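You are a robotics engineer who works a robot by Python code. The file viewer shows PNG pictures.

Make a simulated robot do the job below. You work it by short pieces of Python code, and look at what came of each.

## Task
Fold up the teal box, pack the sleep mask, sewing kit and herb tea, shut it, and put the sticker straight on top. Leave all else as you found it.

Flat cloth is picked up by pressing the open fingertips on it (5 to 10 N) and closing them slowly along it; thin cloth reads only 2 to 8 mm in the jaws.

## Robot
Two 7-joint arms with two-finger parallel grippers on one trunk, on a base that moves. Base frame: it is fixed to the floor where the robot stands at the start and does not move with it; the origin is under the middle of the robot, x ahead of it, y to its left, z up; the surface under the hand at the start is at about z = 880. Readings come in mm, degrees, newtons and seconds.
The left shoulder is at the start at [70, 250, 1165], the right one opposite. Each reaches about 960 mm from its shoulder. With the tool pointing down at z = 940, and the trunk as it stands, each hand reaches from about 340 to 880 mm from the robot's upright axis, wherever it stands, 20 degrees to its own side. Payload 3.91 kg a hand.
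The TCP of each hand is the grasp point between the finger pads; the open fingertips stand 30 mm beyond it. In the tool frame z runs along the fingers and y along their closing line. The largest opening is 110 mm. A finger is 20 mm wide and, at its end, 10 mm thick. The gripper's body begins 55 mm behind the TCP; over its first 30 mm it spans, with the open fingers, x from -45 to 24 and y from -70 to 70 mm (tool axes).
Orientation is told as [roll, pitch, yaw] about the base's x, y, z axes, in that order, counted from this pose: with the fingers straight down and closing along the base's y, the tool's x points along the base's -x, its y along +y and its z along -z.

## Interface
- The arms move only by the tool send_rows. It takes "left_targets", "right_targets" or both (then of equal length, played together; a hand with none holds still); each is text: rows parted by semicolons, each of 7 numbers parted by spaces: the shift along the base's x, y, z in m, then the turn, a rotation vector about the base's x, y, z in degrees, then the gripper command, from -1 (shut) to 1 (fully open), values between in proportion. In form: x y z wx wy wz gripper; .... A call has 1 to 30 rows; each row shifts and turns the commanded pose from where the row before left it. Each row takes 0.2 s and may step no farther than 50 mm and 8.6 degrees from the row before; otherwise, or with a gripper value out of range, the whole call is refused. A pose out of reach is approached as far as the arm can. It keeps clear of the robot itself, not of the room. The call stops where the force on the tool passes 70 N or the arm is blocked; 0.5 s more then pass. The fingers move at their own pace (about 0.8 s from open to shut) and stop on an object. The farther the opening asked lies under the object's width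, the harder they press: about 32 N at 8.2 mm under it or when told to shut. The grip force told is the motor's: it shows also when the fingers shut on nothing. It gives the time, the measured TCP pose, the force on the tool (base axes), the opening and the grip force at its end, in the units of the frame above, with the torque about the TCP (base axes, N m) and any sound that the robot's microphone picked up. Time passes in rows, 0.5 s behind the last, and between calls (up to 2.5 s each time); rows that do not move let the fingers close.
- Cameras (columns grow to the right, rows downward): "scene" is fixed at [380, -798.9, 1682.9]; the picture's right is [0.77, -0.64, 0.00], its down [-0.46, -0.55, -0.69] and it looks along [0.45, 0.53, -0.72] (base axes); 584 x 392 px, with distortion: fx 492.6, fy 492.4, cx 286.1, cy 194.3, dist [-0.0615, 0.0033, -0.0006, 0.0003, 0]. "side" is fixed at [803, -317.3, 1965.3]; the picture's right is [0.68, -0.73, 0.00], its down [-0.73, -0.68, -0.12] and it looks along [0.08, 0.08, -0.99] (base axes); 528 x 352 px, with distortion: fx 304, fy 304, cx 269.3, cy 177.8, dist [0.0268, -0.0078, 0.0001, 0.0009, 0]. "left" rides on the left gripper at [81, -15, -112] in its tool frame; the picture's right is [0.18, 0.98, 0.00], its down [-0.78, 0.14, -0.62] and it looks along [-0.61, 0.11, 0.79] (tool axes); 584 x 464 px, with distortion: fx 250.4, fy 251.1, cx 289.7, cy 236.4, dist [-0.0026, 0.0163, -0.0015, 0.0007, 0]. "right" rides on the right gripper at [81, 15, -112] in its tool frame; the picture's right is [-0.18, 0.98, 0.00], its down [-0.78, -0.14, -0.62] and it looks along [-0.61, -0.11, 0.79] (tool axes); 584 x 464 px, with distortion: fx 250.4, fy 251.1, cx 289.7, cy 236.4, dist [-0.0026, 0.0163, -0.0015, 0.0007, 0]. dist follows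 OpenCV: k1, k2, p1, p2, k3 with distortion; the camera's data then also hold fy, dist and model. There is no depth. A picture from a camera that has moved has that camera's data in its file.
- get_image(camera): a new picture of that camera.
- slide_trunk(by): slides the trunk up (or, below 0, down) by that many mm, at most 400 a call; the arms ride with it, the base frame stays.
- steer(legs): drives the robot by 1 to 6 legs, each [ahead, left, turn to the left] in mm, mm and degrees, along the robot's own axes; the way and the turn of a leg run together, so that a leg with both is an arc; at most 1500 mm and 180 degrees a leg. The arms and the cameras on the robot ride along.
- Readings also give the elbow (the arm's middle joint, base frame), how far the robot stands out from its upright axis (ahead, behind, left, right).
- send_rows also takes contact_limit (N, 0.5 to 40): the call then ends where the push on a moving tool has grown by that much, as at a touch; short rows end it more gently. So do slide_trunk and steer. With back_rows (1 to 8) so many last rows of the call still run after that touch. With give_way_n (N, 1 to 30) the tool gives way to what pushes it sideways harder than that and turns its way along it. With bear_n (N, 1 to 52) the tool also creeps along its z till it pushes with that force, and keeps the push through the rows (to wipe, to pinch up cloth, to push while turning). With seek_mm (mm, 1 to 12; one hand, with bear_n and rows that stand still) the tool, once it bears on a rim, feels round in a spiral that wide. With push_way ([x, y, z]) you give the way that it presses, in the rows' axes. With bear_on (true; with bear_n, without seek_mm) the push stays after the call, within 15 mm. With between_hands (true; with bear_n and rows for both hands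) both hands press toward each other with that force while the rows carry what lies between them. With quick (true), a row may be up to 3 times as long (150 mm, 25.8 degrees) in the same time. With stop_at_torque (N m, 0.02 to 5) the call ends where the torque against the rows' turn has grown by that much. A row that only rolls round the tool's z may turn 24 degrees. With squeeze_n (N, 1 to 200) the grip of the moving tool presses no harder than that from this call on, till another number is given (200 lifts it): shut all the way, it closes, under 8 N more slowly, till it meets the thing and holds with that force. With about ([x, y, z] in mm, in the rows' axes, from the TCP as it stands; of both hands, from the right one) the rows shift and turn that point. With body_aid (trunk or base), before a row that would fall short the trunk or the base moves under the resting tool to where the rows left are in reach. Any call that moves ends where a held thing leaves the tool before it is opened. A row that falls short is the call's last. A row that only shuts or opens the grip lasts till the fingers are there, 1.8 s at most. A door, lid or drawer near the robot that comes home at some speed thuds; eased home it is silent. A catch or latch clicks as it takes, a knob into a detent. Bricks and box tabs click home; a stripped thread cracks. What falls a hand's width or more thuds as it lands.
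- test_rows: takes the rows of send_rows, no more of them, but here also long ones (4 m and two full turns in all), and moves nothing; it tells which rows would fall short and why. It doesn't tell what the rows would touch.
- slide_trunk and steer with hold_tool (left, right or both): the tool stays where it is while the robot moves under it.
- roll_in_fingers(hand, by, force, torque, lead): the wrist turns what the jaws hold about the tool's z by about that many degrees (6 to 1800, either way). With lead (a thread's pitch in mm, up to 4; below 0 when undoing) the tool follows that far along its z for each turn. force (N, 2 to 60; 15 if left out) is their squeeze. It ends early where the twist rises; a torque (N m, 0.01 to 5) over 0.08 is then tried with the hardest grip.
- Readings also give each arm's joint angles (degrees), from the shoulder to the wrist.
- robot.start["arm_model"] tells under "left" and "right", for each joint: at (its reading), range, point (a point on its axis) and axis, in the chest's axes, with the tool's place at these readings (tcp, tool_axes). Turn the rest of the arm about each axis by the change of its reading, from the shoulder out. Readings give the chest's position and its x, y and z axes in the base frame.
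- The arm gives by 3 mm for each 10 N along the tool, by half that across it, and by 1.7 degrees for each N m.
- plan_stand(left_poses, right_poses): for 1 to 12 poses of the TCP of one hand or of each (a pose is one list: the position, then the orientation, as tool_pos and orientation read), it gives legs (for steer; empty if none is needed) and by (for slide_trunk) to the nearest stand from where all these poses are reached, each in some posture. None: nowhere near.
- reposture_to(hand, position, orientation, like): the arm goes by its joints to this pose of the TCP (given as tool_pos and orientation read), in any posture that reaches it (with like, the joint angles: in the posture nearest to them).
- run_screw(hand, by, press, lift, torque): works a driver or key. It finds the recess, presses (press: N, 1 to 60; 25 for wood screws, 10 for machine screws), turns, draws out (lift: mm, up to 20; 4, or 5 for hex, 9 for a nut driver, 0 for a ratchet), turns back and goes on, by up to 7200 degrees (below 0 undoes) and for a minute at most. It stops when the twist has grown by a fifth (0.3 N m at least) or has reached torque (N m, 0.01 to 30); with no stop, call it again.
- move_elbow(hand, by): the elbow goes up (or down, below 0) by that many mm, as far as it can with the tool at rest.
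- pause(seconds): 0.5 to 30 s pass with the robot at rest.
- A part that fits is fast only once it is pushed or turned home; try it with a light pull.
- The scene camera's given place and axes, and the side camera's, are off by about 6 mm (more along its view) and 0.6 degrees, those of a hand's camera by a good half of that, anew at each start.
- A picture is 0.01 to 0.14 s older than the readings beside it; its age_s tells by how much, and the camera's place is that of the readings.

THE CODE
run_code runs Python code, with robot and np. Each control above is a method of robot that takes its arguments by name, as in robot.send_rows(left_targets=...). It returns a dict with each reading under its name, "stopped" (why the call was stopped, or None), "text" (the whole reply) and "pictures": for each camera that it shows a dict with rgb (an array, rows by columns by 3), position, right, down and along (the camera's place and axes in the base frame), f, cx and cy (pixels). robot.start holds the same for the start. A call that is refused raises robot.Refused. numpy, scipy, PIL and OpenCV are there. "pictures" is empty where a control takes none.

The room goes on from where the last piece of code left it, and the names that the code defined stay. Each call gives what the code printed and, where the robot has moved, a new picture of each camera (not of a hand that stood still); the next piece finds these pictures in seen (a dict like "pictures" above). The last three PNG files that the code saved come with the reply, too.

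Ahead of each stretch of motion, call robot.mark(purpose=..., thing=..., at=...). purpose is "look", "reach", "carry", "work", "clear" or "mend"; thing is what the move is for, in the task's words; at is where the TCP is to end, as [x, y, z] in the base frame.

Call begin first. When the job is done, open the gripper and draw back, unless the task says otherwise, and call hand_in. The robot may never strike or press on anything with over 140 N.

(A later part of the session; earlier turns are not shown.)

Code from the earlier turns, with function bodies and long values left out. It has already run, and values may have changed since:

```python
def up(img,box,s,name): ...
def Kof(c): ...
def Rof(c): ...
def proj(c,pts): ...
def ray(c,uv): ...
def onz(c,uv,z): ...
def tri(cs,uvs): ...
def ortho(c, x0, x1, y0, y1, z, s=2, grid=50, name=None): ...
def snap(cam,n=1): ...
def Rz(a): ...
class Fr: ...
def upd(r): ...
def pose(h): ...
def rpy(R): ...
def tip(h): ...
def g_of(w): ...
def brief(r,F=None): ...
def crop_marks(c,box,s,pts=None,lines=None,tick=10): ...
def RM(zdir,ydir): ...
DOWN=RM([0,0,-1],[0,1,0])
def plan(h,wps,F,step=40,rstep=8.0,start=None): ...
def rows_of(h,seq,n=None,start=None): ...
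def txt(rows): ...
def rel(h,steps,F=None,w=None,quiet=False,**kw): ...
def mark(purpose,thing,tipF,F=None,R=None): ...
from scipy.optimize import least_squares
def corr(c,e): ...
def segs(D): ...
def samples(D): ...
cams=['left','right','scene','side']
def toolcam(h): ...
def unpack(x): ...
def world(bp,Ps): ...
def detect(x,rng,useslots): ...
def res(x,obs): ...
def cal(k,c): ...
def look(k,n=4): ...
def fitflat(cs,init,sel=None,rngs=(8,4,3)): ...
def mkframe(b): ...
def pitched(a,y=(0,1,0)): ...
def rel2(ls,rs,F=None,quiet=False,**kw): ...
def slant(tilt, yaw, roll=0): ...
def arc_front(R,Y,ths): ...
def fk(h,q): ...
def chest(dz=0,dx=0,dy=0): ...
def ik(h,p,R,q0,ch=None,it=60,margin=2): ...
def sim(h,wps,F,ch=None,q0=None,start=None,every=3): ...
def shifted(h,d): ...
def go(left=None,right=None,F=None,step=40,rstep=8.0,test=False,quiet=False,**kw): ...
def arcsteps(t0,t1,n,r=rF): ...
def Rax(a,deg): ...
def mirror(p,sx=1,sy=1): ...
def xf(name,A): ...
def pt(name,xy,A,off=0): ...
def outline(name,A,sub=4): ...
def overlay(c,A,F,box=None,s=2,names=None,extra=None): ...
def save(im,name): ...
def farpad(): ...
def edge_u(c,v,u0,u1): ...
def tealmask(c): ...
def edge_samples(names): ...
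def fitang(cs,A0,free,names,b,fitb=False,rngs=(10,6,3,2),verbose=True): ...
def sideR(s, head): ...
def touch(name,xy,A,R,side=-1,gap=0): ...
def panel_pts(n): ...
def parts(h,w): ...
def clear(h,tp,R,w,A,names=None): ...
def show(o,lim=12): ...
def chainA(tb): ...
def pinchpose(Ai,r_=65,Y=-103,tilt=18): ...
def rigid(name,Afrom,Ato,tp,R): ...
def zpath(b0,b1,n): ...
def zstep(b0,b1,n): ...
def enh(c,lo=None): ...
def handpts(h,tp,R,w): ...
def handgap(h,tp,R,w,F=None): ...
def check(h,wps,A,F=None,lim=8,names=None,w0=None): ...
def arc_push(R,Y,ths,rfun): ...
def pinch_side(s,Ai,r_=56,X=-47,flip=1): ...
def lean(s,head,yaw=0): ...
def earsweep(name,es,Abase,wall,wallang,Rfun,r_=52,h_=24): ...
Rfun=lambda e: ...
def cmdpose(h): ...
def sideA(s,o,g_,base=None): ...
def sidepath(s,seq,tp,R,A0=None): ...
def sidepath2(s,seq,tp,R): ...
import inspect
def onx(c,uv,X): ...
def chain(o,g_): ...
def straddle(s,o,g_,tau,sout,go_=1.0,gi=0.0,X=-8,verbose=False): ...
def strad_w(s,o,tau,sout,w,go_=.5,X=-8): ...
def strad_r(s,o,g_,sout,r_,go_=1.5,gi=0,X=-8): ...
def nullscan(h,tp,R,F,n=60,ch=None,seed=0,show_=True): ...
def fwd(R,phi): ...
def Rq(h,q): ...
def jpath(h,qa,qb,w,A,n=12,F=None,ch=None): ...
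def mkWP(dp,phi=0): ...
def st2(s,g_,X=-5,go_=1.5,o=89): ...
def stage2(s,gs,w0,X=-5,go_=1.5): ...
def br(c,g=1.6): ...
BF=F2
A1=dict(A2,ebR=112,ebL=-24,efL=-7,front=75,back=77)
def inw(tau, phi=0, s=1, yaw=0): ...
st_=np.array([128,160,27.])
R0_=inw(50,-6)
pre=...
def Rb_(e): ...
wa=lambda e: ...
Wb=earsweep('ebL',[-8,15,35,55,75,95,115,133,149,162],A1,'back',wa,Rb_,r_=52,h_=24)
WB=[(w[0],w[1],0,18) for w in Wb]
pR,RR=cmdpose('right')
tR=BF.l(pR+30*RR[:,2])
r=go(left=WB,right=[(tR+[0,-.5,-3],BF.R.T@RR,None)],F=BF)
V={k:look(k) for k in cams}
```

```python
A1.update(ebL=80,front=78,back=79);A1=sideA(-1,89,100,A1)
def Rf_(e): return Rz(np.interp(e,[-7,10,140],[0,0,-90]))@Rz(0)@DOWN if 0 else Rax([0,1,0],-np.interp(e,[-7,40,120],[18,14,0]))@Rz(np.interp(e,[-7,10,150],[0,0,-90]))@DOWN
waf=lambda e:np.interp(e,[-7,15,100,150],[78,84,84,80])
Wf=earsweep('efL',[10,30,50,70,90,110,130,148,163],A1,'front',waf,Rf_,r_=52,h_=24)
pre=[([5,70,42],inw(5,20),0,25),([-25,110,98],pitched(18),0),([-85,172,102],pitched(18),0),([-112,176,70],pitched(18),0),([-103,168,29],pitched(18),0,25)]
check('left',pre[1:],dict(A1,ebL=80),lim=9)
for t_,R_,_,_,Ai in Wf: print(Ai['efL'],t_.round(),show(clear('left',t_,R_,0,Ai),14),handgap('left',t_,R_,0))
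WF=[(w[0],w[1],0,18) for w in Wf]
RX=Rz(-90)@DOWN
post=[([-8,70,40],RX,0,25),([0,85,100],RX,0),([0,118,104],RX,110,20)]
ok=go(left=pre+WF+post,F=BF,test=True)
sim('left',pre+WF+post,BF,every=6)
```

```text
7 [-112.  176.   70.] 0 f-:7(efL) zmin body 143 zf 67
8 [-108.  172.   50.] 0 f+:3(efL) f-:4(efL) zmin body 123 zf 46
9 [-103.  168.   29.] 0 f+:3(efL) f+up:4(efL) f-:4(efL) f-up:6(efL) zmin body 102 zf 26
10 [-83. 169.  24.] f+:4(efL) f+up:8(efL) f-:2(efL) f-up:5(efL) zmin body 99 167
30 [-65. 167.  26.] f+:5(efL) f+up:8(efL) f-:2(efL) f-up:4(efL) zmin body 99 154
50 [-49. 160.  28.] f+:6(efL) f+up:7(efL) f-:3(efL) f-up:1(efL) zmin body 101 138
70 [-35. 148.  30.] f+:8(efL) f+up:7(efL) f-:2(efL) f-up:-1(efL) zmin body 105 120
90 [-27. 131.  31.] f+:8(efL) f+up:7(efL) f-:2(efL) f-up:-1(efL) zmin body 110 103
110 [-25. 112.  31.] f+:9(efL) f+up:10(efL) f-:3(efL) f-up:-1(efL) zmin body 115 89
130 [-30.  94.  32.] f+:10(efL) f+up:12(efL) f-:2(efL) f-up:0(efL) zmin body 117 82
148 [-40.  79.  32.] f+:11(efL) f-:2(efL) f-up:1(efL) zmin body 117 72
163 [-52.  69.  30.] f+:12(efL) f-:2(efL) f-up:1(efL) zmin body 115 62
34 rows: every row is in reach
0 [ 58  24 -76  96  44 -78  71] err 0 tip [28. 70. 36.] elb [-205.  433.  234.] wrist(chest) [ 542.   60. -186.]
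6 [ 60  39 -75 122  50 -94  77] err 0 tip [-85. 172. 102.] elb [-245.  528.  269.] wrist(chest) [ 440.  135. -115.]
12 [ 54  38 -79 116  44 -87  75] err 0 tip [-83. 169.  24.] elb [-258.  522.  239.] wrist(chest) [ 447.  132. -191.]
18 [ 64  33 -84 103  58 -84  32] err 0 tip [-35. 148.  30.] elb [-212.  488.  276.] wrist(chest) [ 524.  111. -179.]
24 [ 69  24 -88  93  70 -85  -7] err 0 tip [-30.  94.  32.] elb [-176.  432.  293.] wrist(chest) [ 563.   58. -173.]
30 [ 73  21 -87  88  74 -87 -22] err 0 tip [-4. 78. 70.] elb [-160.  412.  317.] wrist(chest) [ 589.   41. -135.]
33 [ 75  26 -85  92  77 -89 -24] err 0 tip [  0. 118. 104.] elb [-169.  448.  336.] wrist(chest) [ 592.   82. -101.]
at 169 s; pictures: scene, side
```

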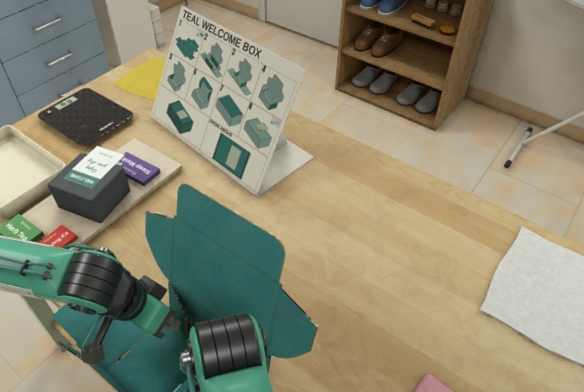

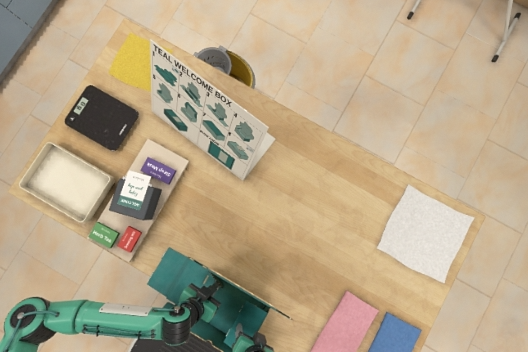

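```python
pre[3]=([-116,176,70],pitched(18),0);pre[4]=([-106,168,29],pitched(18),0,25)
Wf=earsweep('efL',[10,30,50,70,90,110,130,147,160],A1,'front',waf,Rf_,r_=52,h_=24)
WF=[(w[0],w[1],0,18) for w in Wf]
mark('reach','teal box front left ear',pre[-1][0],BF,pre[-1][1])
pR,RR=cmdpose('right');tR=BF.l(pR+30*RR[:,2])
r=go(left=pre,right=[(tR+[0,-.3,-2.5],BF.R.T@RR,None)],F=BF)
if not r['stopped'] and r['right_wrist_force'][2]>4.5:
    mark('work','teal box front left ear',WF[-1][0],BF,WF[-1][1])
    r=go(left=WF+post,F=BF)
V={k:look(k) for k in cams}
A1.update(efL=80)
save(overlay(br(V['left'],1.6),A1,BF,s=2),'a.png')
save(overlay(br(V['right'],1.3),A1,BF,s=2),'b.png')
```

```text
t 172.5 stopped: None
  left tip [-105.3  166.9   28.6] z-axis [ 0.31 -0.   -0.95] y-axis [-0.  1. -0.] F [-0.1  0.2 -0.5] w 0.0 gf 25.1 q [52, 39, -80, 121, 40, -88, 79] elb [-266.  527.  236.]
  right tip [ -6.6 -91.6  70.4] z-axis [ 0.02  0.2  -0.98] y-axis [-0.    0.98  0.2 ] F [ 1.  -1.5  6.9] w 67.1 gf 0.0 q [56, 35, -64, 97, -111, 88, -126] elb [-244. -424.  244.]
  | left joints allow a turn about the tool's z of: [290.0, -160.0]
  | right joints allow a turn about the tool's z of: [320.0, -50.0]
  | robot x, y, heading: [-116.9, -522.6, 12.6]
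  | stops so far: 1, the hardest at 73 N
t 176.6 stopped: stopped in row 18 (left hand): the force on the tool passed its limit at 71 N (the readings are from after the stop); the commanded pose is now the measured one
  left tip [-41.   97.4  30.8] z-axis [ 0.  0. -1.] y-axis [1.   0.04 0.  ] F [-0.1  5.2  1.9] w 0.1 gf 0.2 q [69, 25, -88, 96, 70, -84, -16] elb [-180.  441.  296.]
  right tip [   2.6 -124.    71.6] z-axis [ 0.03  0.1  -0.99] y-axis [0.02 0.99 0.1 ] F [ 0.7 -4.9  7.1] w 68.8 gf 3.5 q [58, 36, -65, 97, -114, 91, -125] elb [-242. -429.  258.]
  | left joints allow a turn about the tool's z of: [160.0, -210.0]
  | robot x, y, heading: [-116.9, -522.7, 12.5]
  | stops so far: 2, the hardest at 73 N
  | stopped in row 18 (left hand): the force on the tool passed its limit at 71 N (the readings are from after the stop); the commanded pose is now the measured one
at 177 s; hardest force stop 71 N; pictures: scene, right, left, side, a.png, b.png
```

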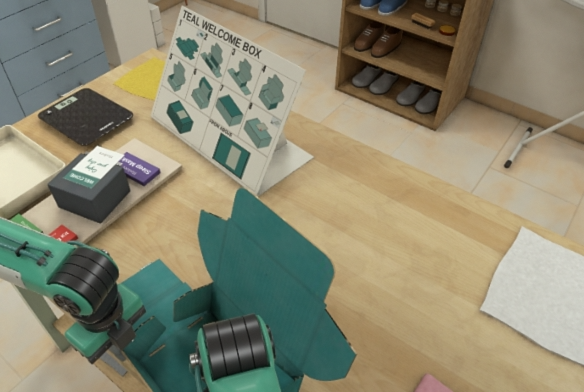

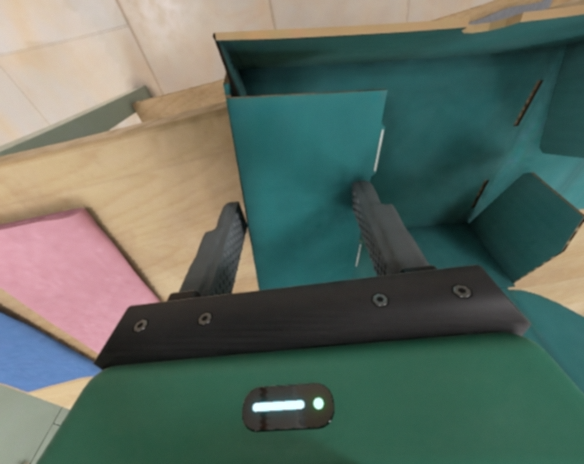

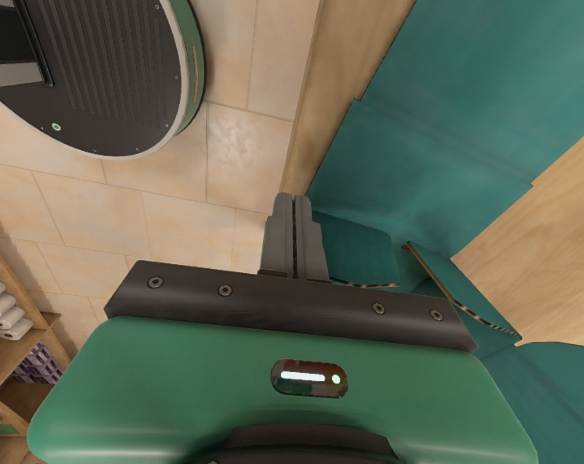

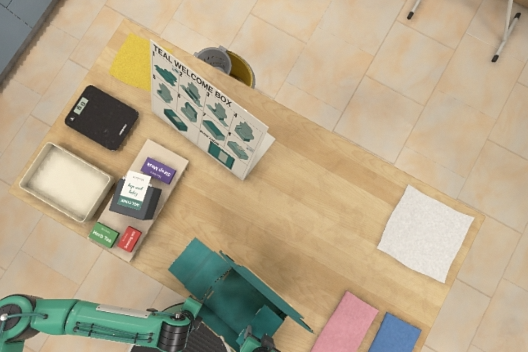

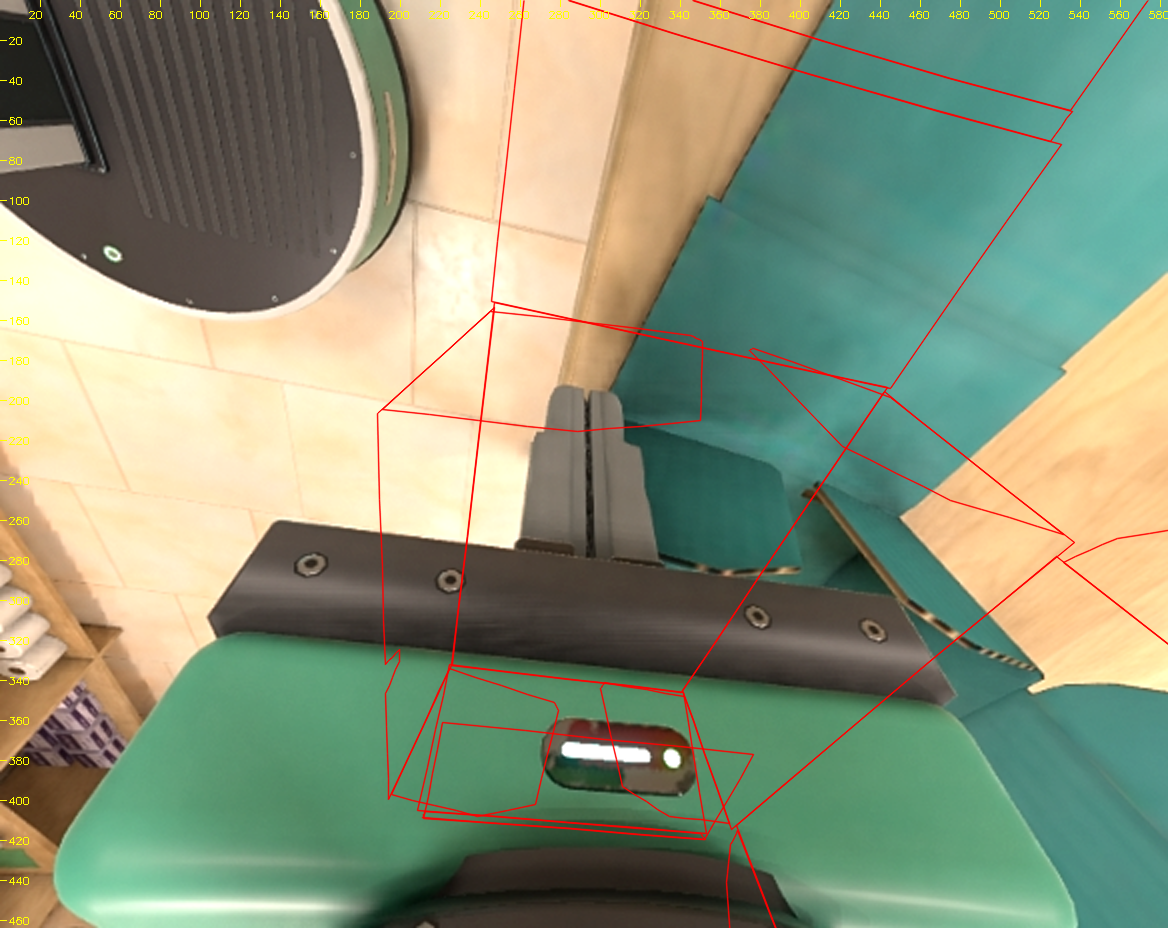

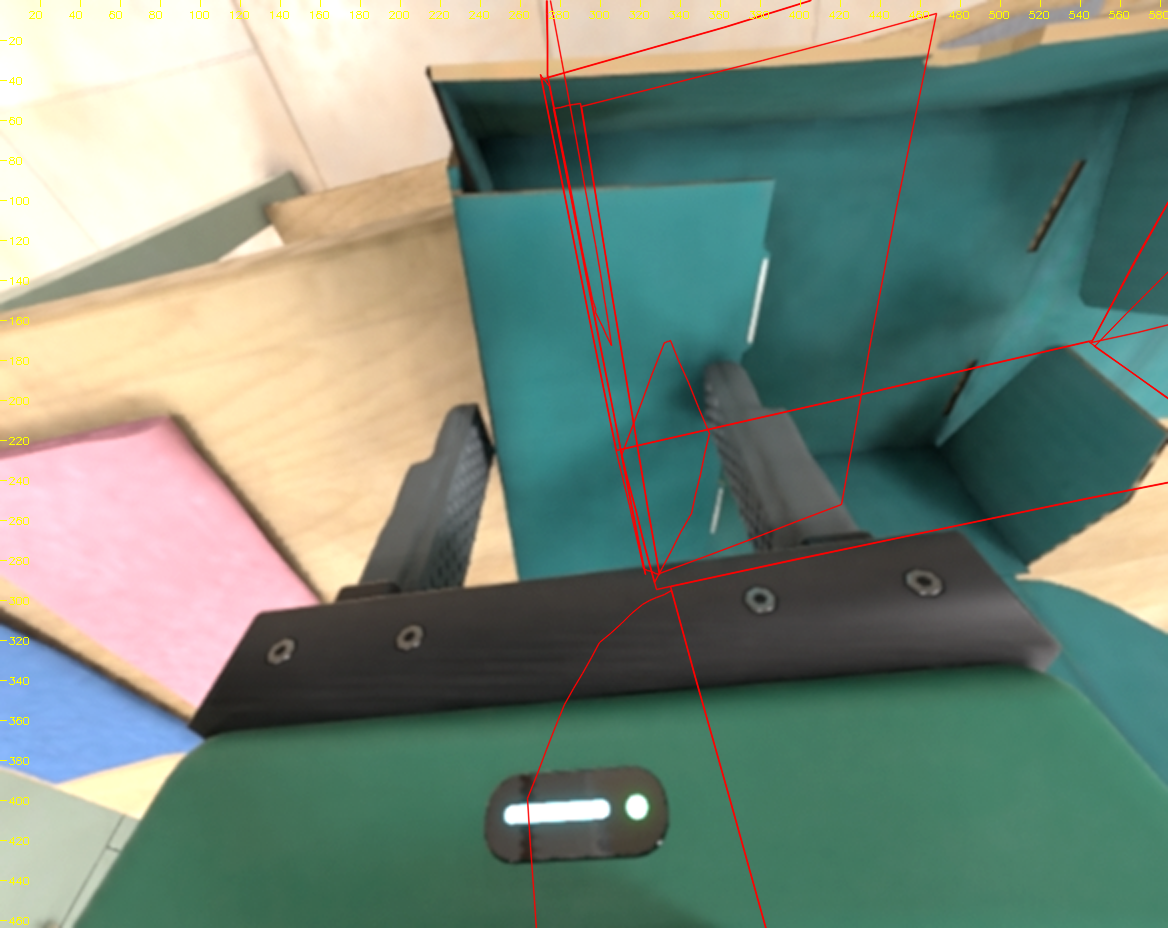

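```python
def manual_b(pairs,A,b0,free=()):
    def rf(x):
        F=mkframe(x[:3]);B=dict(A);B.update(zip(free,x[3:]))
        return np.concatenate([proj(V[k],F.w(pt(n,[xy],B)))[0]-uv for k,n,xy,uv in pairs])
    s=least_squares(rf,np.r_[b0,[A[k] for k in free]]);B=dict(A);B.update(zip(free,s.x[3:]));print(s.x.round(1),s.fun.round(1));return B,s.x[:3]
pairs=[('left','owL',(77.5,196.2),(532,185)),('left','owL',(-77.5,196.2),(354,98)),('left','base',(76.2,117),(451,258)),('right','front',(-154.2,-115),(215,36)),('right','base',(76.2,117),(469,223)),
('right','ebL',(80,183),(522,175)),('left','ebL',(80,183),(410,243)),('left','efL',(-80,183),(386,233)),('left','efL',(-136,187),(400,284))]
A3,b14=manual_b(pairs,A1,[-275,20,-11],['front','back','ebL','efL'])
nm=['owL','stL','iwL','lid','tuck','duL','duR','back','ebL']
A3,b14=fitang([V['scene'],V['side'],V['left'],V['right']],A3,['back','lid'],nm,b14,fitb=True)
F3=mkframe(b14)
save(overlay(br(V['left'],1.6),A3,F3,s=2),'a.png')
save(overlay(br(V['right'],1.3),A3,F3,s=2),'b.png')
save(overlay(V['scene'],A3,F3,box=(80,160,400,392),s=3),'c.png')
print(F3.l(tip('left')).round(1),F3.l(tip('right')).round(1))
```

```text
[-271.1   12.4   -9.9   76.6   77.3   81.8   79.8] [ 1.5  0.8  1.3  1.2  0.4 -1.1 -1.3 -0.1  0.8 -1.1  2.6 -1.3 -2.1  0.7
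 -0.3  0.4  1.9  0.8]
{'back': 76.4, 'lid': -2.8} [-272.9   12.5  -10.2] n 190 med 0.19
[-91.1 126.9  30.8] [ -9.4 -83.5  71.6]
at 177 s; pictures: a.png, b.png, c.png
```

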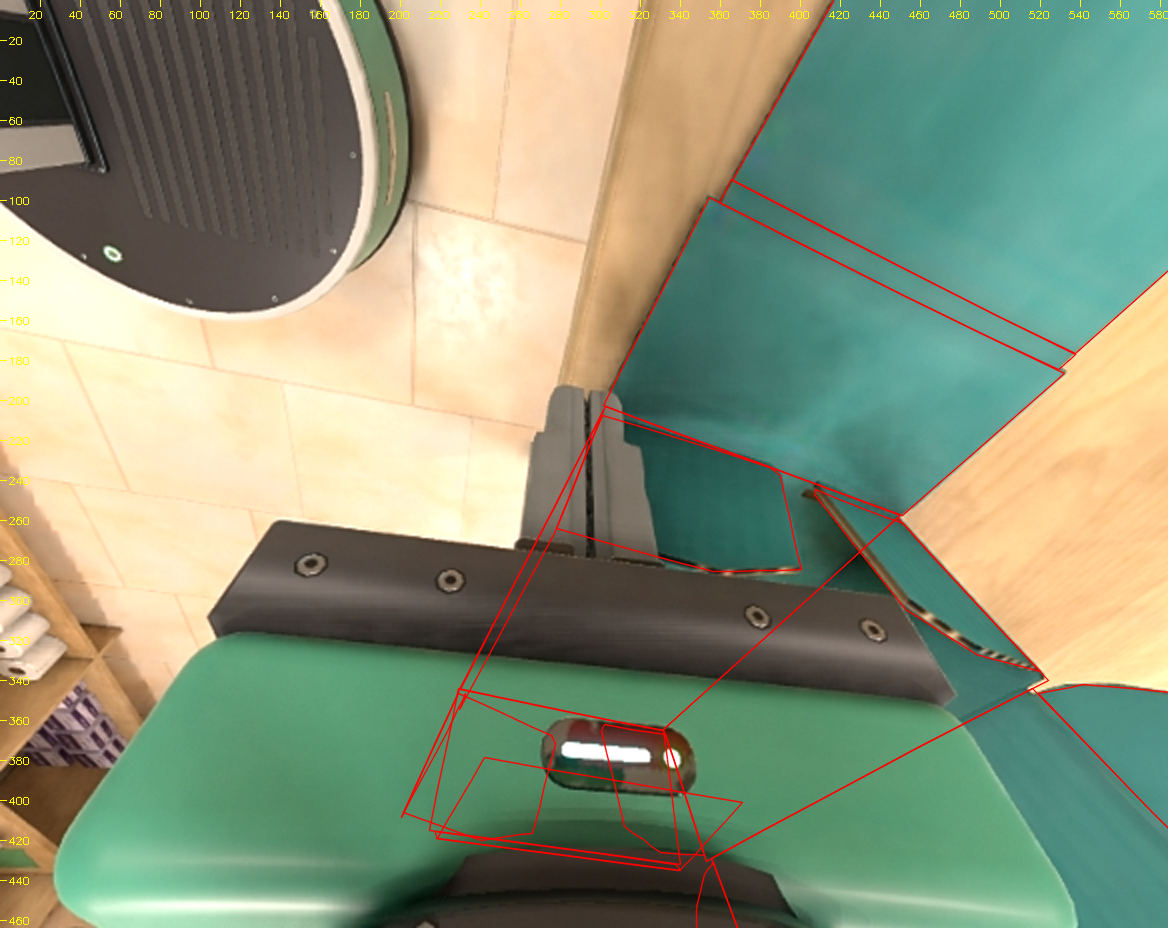

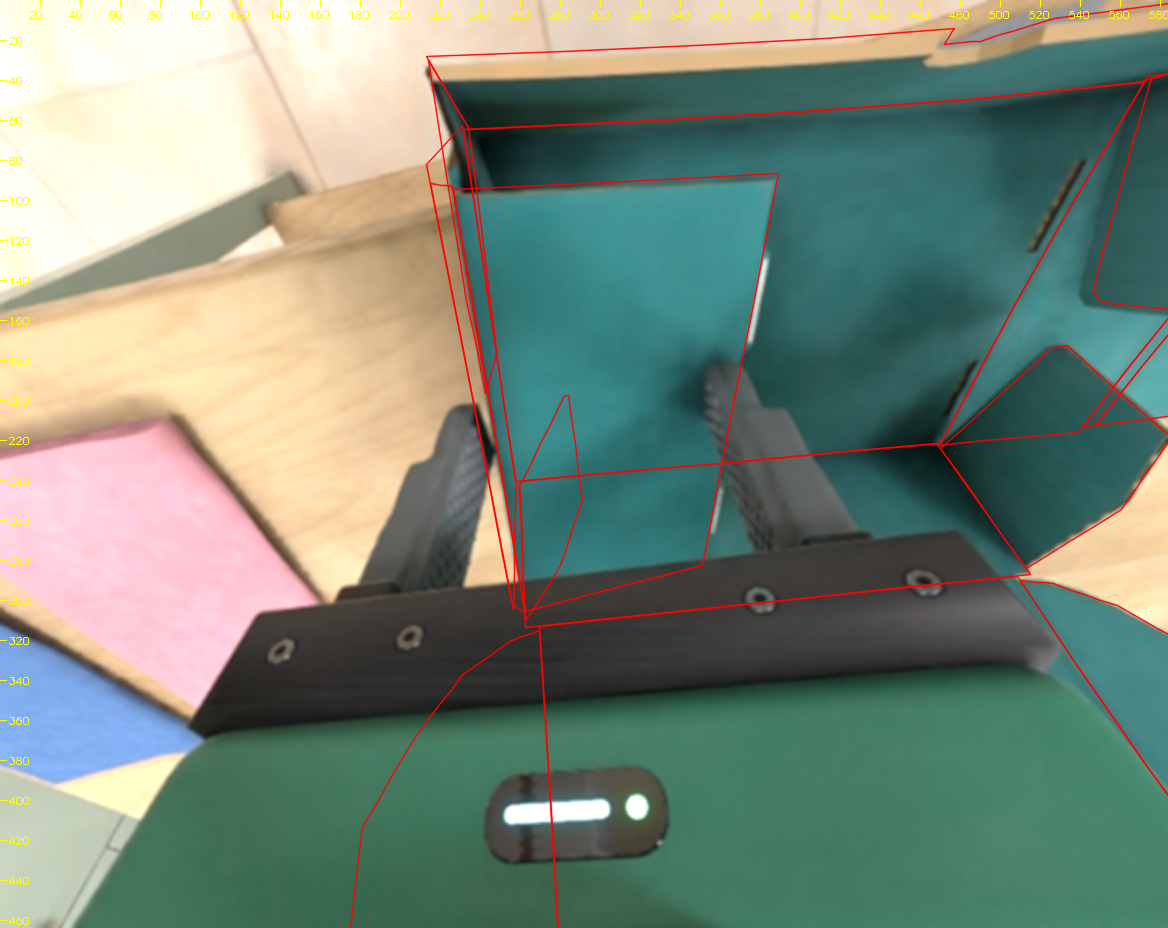

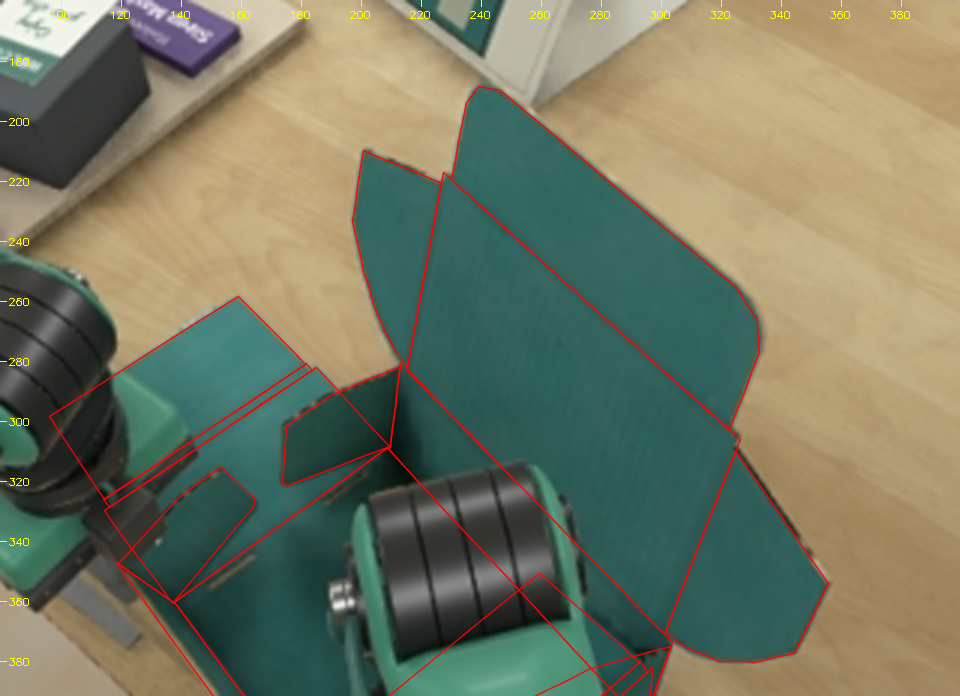

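```python
BF=F3;A1=dict(A3,front=78.5);A1=sideA(-1,90,104,A1)
Rl=BF.R.T@pose('left')[1]
RX=Rz(-90)@DOWN
def Rf_(e): return Rz(np.interp(e,[80,140],[-80,-90]))@DOWN
Wf=earsweep('efL',[80,100,118,134,148,159],A1,'front',lambda e:79,Rf_,r_=52,h_=24)
for t_,R_,_,_,Ai in Wf: print(Ai['efL'],t_.round(),show(clear('left',t_,R_,0,Ai),8),handgap('left',t_,R_,0))
WF=[([-86,135,31],Rl,0,18),([-58,141,31],Rl,0,18)]+[(w[0],w[1],0,18) for w in Wf]
mark('mend','teal box front left ear',WF[-1][0],BF,WF[-1][1])
r=go(left=WF,F=BF,contact_limit=8)
V={k:look(k) for k in cams}
A1.update(efL=160)
save(overlay(br(V['left'],1.6),A1,BF,s=2),'a.png')
save(overlay(br(V['right'],1.3),A1,BF,s=2),'b.png')
```

```text
80 [-33. 136.  34.] f+:1(efL) f+up:0(efL) f-:1(efL) f-up:-1(efL) zmin body 119 110
100 [-28. 120.  35.] f+:5(efL) f+up:5(efL) f-:2(efL) f-up:1(efL) zmin body 120 94
118 [-28. 104.  35.] f-:2(efL) f-up:1(efL) zmin body 120 76
134 [-33.  90.  34.] f-:3(efL) f-up:2(efL) zmin body 119 60
148 [-41.  79.  33.] f-:2(efL) f-up:2(efL) zmin body 118 49
159 [-49.  72.  31.] f-:3(efL) f-up:2(efL) zmin body 116 43
t 183.1 stopped: None
  left tip [-51.3  73.5  31.3] z-axis [ 0.    0.01 -1.  ] y-axis [1. 0. 0.] F [ 0.4 -0.   1.2] w 0.0 gf 0.0 q [70, 16, -89, 85, 71, -84, -30] elb [-255.  381.  298.]
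  right tip [ -9.9 -81.9  70.7] z-axis [ 0.01  0.11 -0.99] y-axis [-0.15  0.98  0.11] F [ 1.  -1.8  4.5] w 68.3 gf 2.8 q [57, 36, -65, 97, -113, 91, -125] elb [-197. -430.  256.]
  | left joints allow a turn about the tool's z of: [140.0, -230.0]
  | robot x, y, heading: [-116.9, -522.7, 12.6]
  | stops so far: 2, the hardest at 73 N
at 183 s; pictures: scene, left, side, a.png, b.png
```

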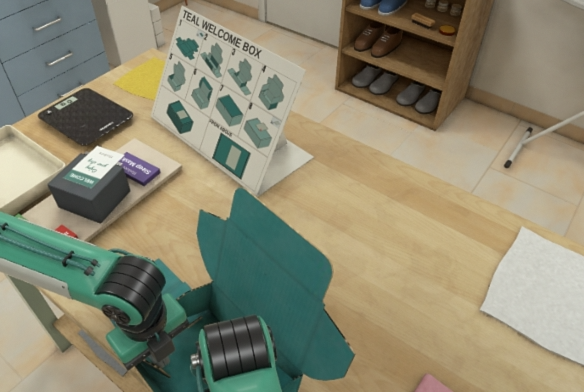

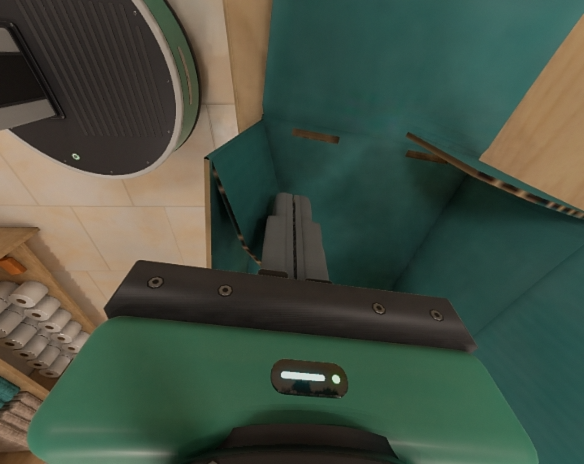

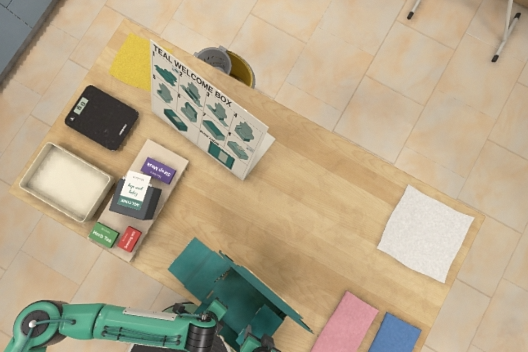

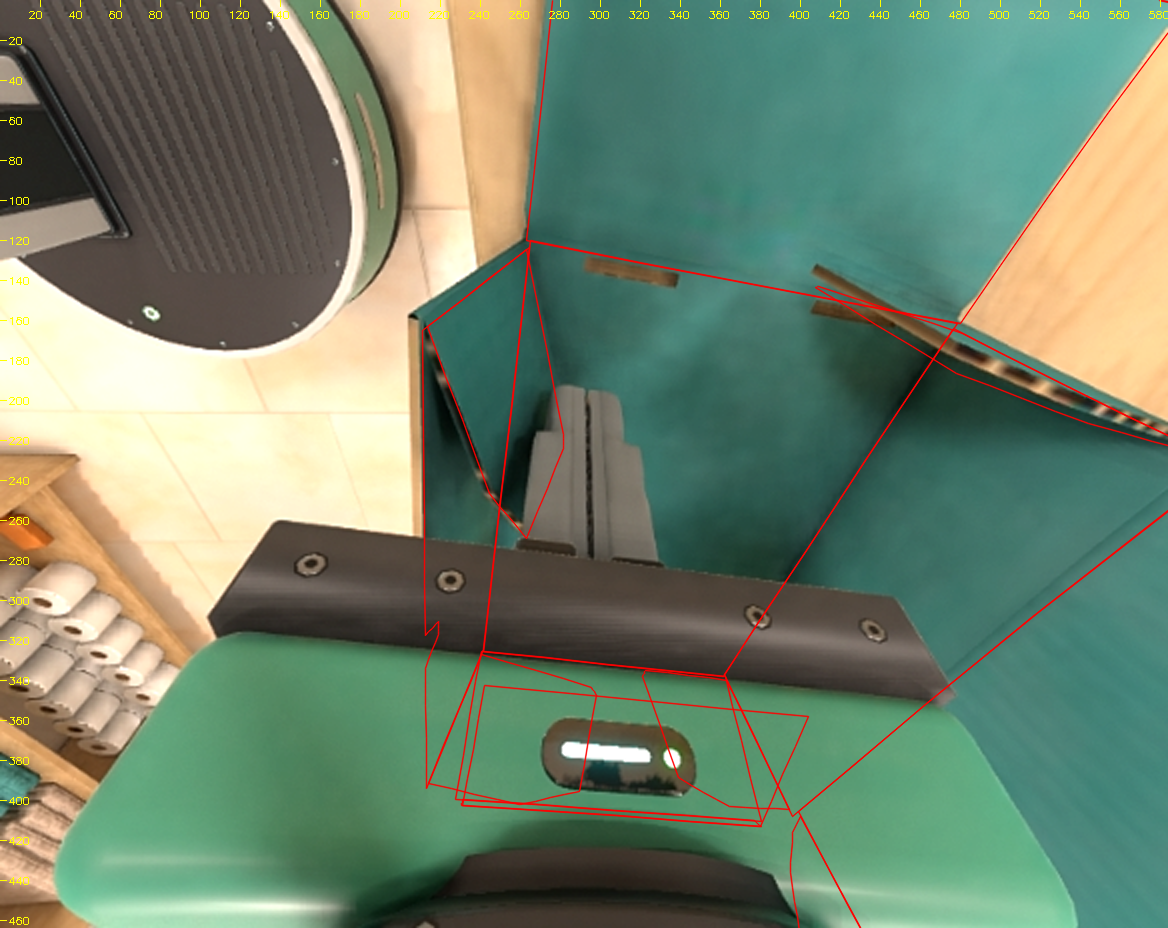

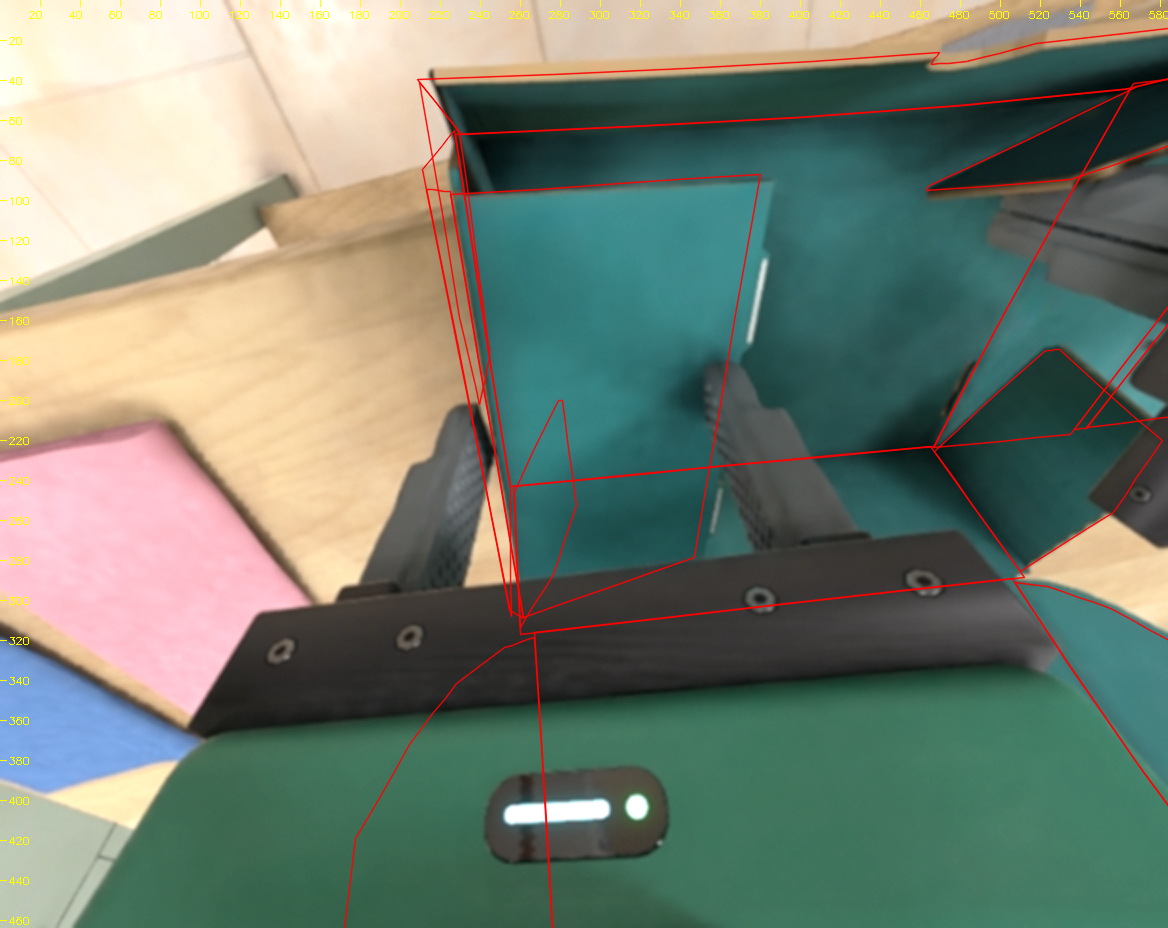

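```python
post=[([-10,68,40],RX,0,25),([0,85,98],RX,0),([0,121,99],RX,110,14)]
mark('reach','teal box left ears (hold walls upright)',post[-1][0],BF,RX)
r=go(left=post,F=BF)
V={k:look(k) for k in cams}
A1.update(efL=80,ebL=78)
A1,b15=fitang([V['scene'],V['side'],V['left'],V['right']],A1,['back','lid','front','efL','ebL'],['owL','stL','iwL','lid','tuck','duL','duR','back','ebL','efL','front'],b14,fitb=True)
BF=mkframe(b15)
save(overlay(br(V['left'],1.6),A1,BF,s=2),'a.png')
save(overlay(br(V['right'],1.3),A1,BF,s=2),'b.png')
print(pt('efL',[(-149,160)],A1).round(1),pt('ebL',[(149,160)],A1).round(1))
```

```text
t 185.0 stopped: None
  left tip [  0.  120.  100.2] z-axis [-0. -0. -1.] y-axis [ 1.  0. -0.] F [ 0.1 -0.1  1.5] w 109.6 gf 0.0 q [76, 18, -85, 80, 77, -88, -38] elb [-249.  395.  337.]
  right tip [-10.2 -81.3  70.3] z-axis [ 0.01  0.12 -0.99] y-axis [-0.15  0.98  0.11] F [ 0.9 -1.   4.8] w 68.3 gf 2.2 q [57, 36, -65, 97, -113, 90, -125] elb [-197. -430.  256.]
  | left joints allow a turn about the tool's z of: [130.0, -230.0]
  | robot x, y, heading: [-116.9, -522.7, 12.6]
  | stops so far: 2, the hardest at 73 N
{'back': 76.9, 'lid': -2.9, 'front': 78.9, 'efL': 81.8, 'ebL': 85.2} [-272.8   15.1  -10. ] n 213 med 0.16
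[[-46.5 121.4  81.2]] [[ 49.  118.8  82.3]]
at 185 s; pictures: scene, left, side, a.png, b.png
```

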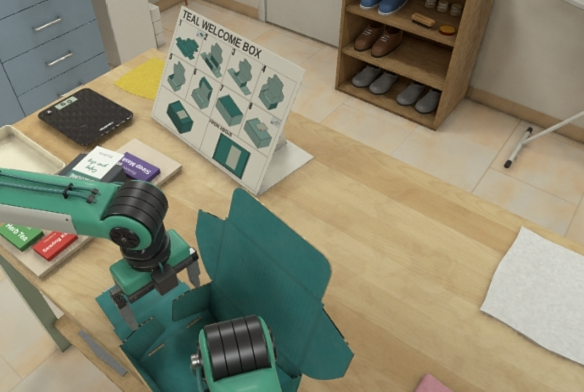

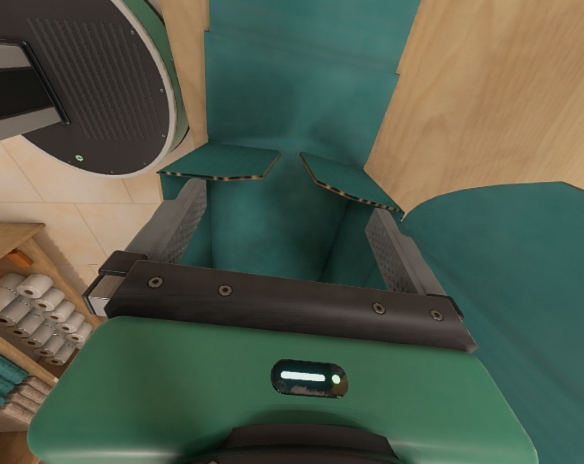

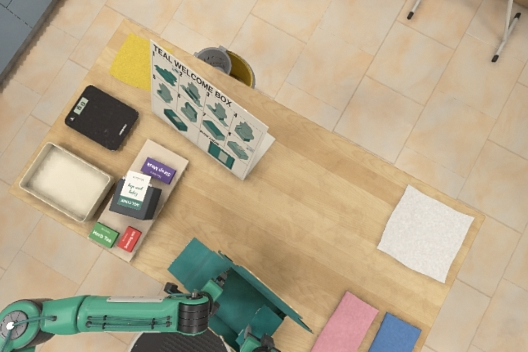

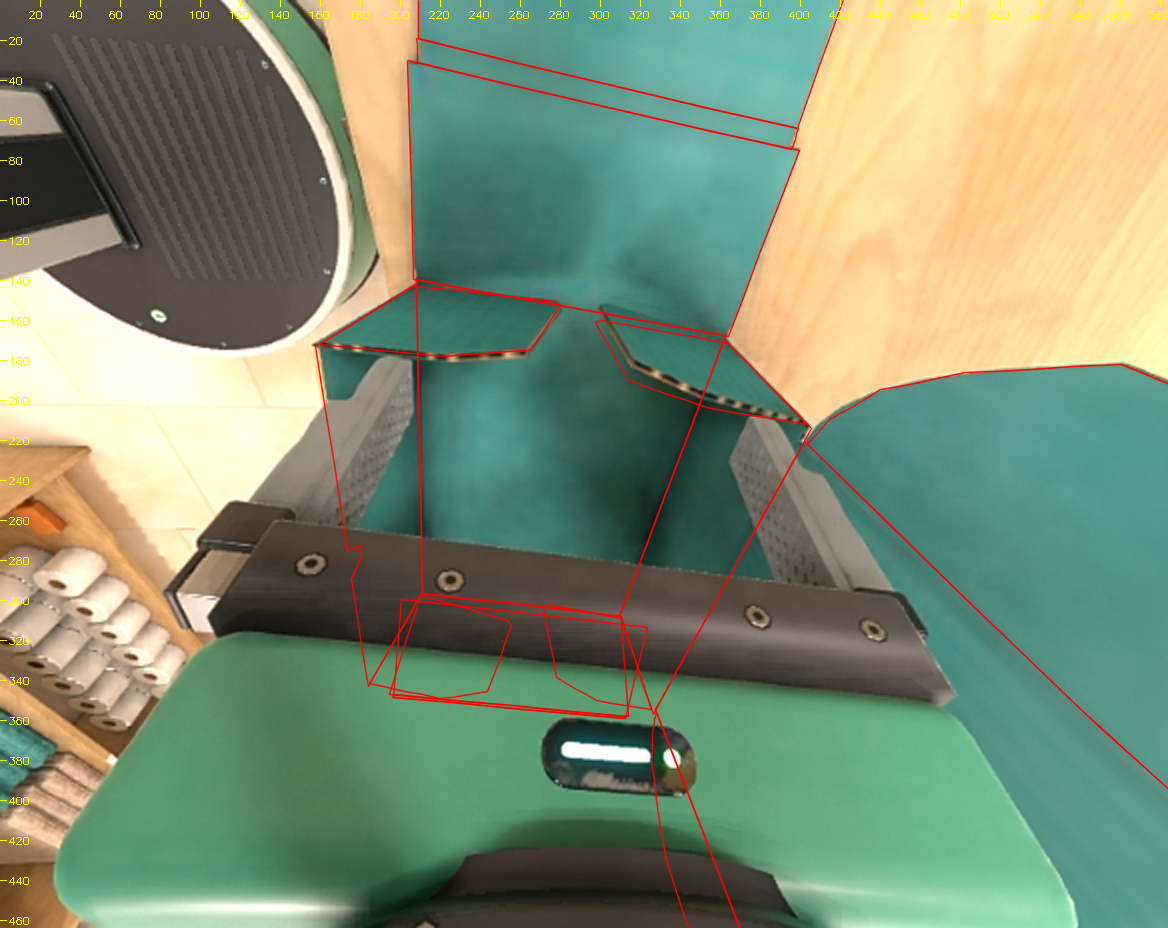

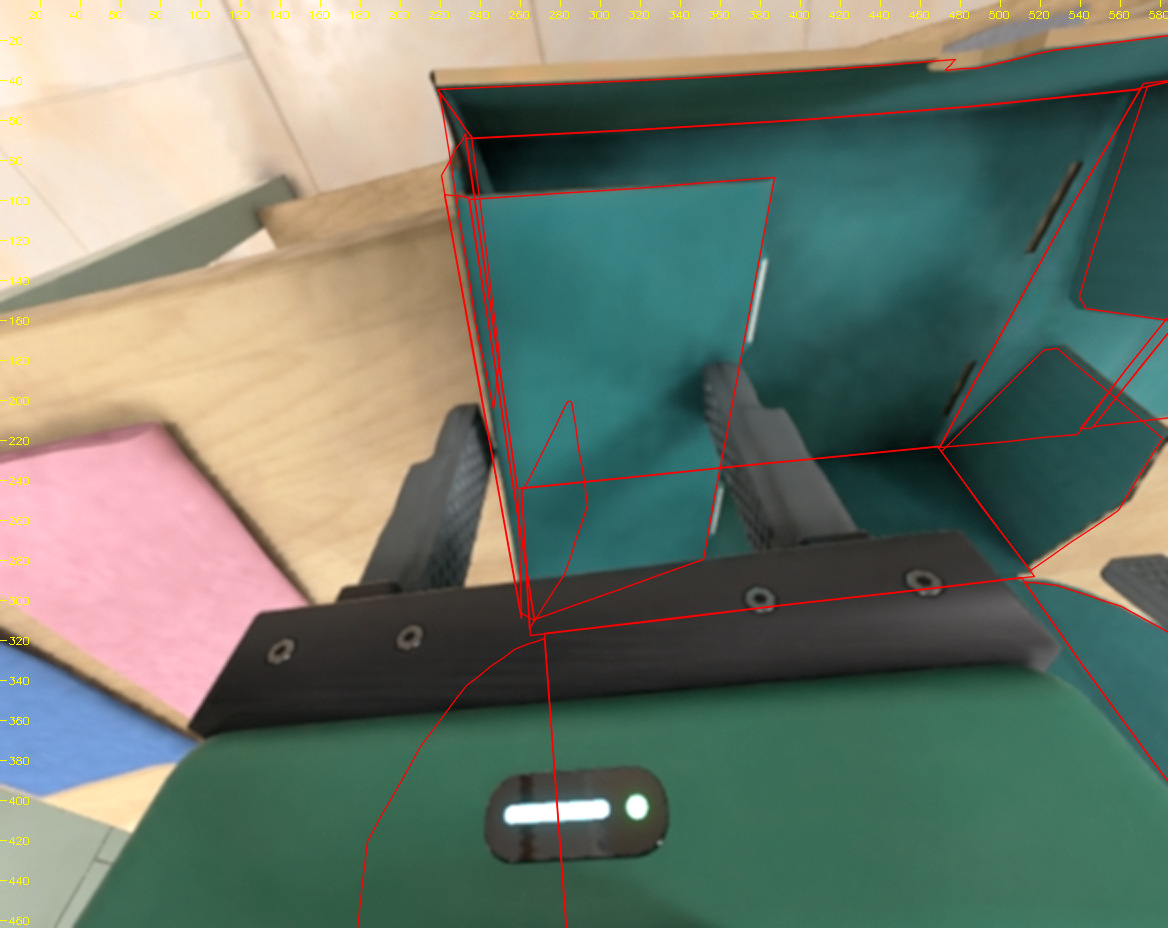

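```python
A1.update(ebL=78)
mark('reach','teal box left ears (hold walls upright)',[1,120,79],BF,RX)
r=go(left=[([1,120,87],RX,110,14),([1,120,76],RX,110,2.5)],F=BF,contact_limit=3.5)
V={k:look(k) for k in cams}
save(overlay(br(V['left'],1.6),A1,BF,s=2),'a.png')
```

```text
t 186.9 stopped: stopped in row 5 (left hand): the force on the tool changed by as much as was asked; the commanded pose now lies on the row's line, as far along as the tool got
  left tip [  2.4 120.4  81.6] z-axis [-0.01  0.   -1.  ] y-axis [ 1.   -0.   -0.01] F [ 0.1 -0.6 -1. ] w 109.6 gf 0.0 q [75, 18, -85, 79, 76, -87, -39] elb [-249.  394.  329.]
  right tip [ -9.3 -84.1  70.4] z-axis [ 0.01  0.12 -0.99] y-axis [-0.15  0.98  0.11] F [ 0.3 -0.1  0.1] w 68.0 gf 1.2 q [57, 36, -65, 97, -113, 91, -125] elb [-198. -432.  256.]
  | left joints allow a turn about the tool's z of: [130.0, -230.0]
  | robot x, y, heading: [-116.9, -522.6, 12.6]
  | stops so far: 2, the hardest at 73 N
  | stopped in row 5 (left hand): the force on the tool changed by as much as was asked; the commanded pose now lies on the row's line, as far along as the tool got
at 187 s; pictures: scene, left, side, a.png
```

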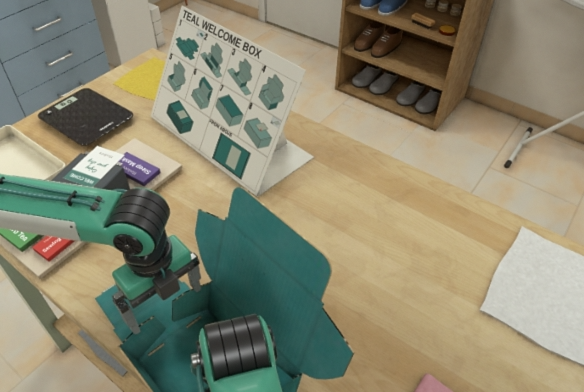

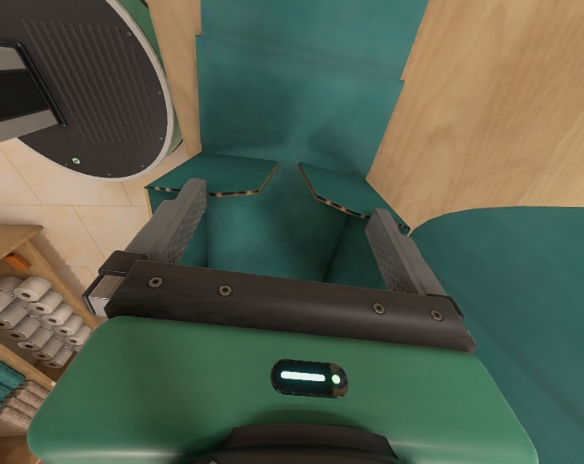

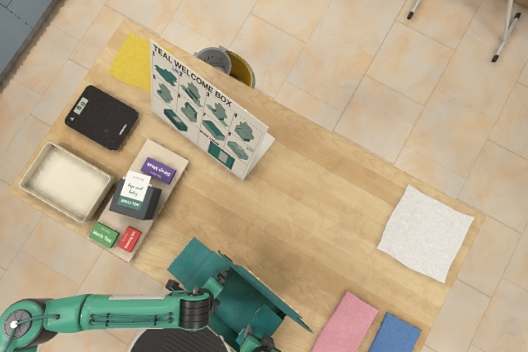

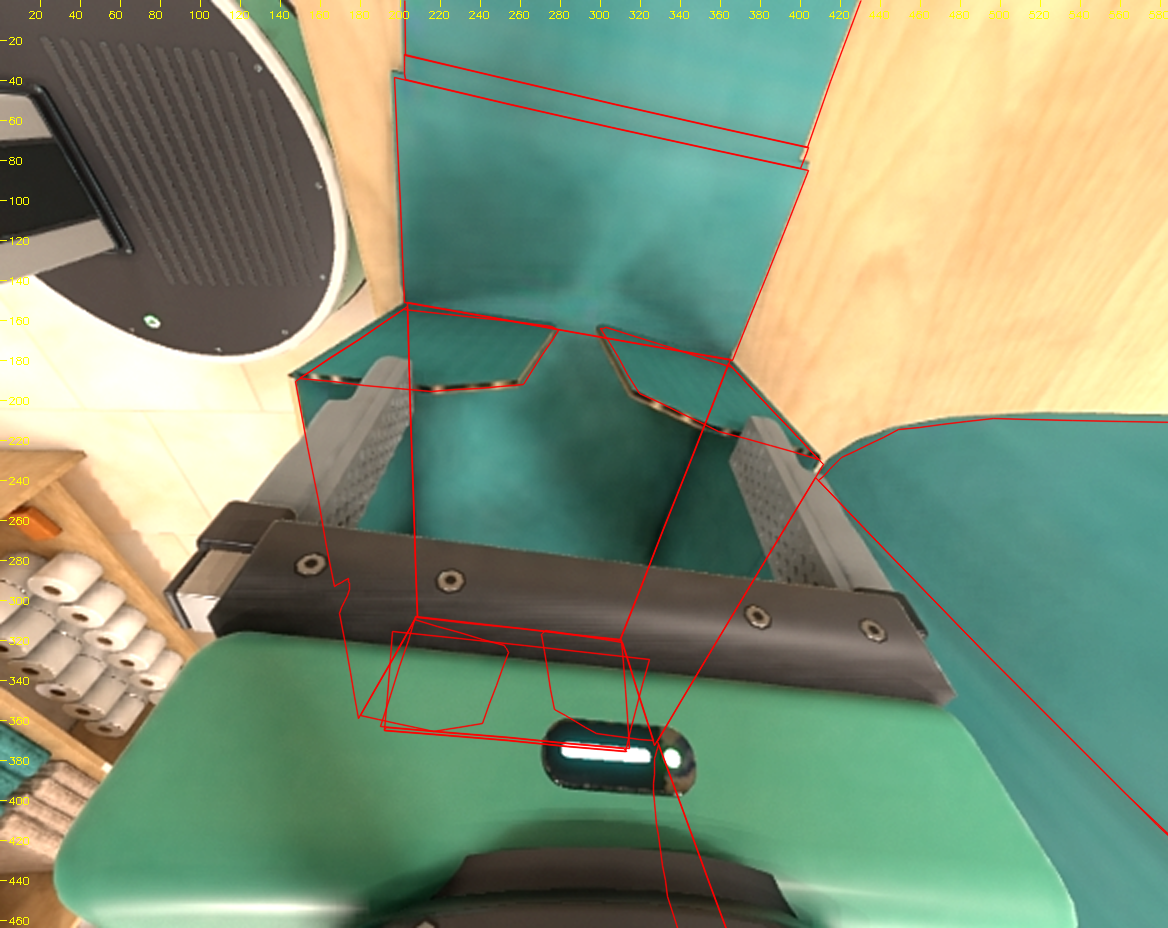

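```python
save(overlay(br(V['right'],1.3),A1,BF,s=2),'b.png')
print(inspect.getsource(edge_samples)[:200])
A1,b15=fitang([V['scene'],V['side'],V['left'],V['right']],A1,['back','lid','front','efL'],['owL','stL','iwL','lid','tuck','duL','duR','back','ebL','efL','front'],b15,fitb=True)
BF=mkframe(b15);brief(r,BF)
```

```text
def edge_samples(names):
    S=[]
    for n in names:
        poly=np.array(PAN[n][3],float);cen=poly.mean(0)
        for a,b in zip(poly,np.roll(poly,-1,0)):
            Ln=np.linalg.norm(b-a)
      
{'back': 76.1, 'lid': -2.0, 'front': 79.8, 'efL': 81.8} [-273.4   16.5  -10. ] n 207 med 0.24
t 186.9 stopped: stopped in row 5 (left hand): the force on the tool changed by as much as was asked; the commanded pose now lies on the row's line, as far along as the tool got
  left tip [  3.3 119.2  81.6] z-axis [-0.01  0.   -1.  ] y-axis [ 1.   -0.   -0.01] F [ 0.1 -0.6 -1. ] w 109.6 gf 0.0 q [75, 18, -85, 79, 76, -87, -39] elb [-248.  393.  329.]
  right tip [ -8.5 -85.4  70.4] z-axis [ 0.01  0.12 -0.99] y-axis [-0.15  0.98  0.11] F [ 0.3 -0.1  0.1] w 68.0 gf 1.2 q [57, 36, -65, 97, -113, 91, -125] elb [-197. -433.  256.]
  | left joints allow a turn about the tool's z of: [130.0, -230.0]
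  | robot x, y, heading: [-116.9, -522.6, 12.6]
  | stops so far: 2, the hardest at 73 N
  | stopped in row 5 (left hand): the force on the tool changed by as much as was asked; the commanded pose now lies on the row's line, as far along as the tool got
at 187 s; pictures: b.png
```

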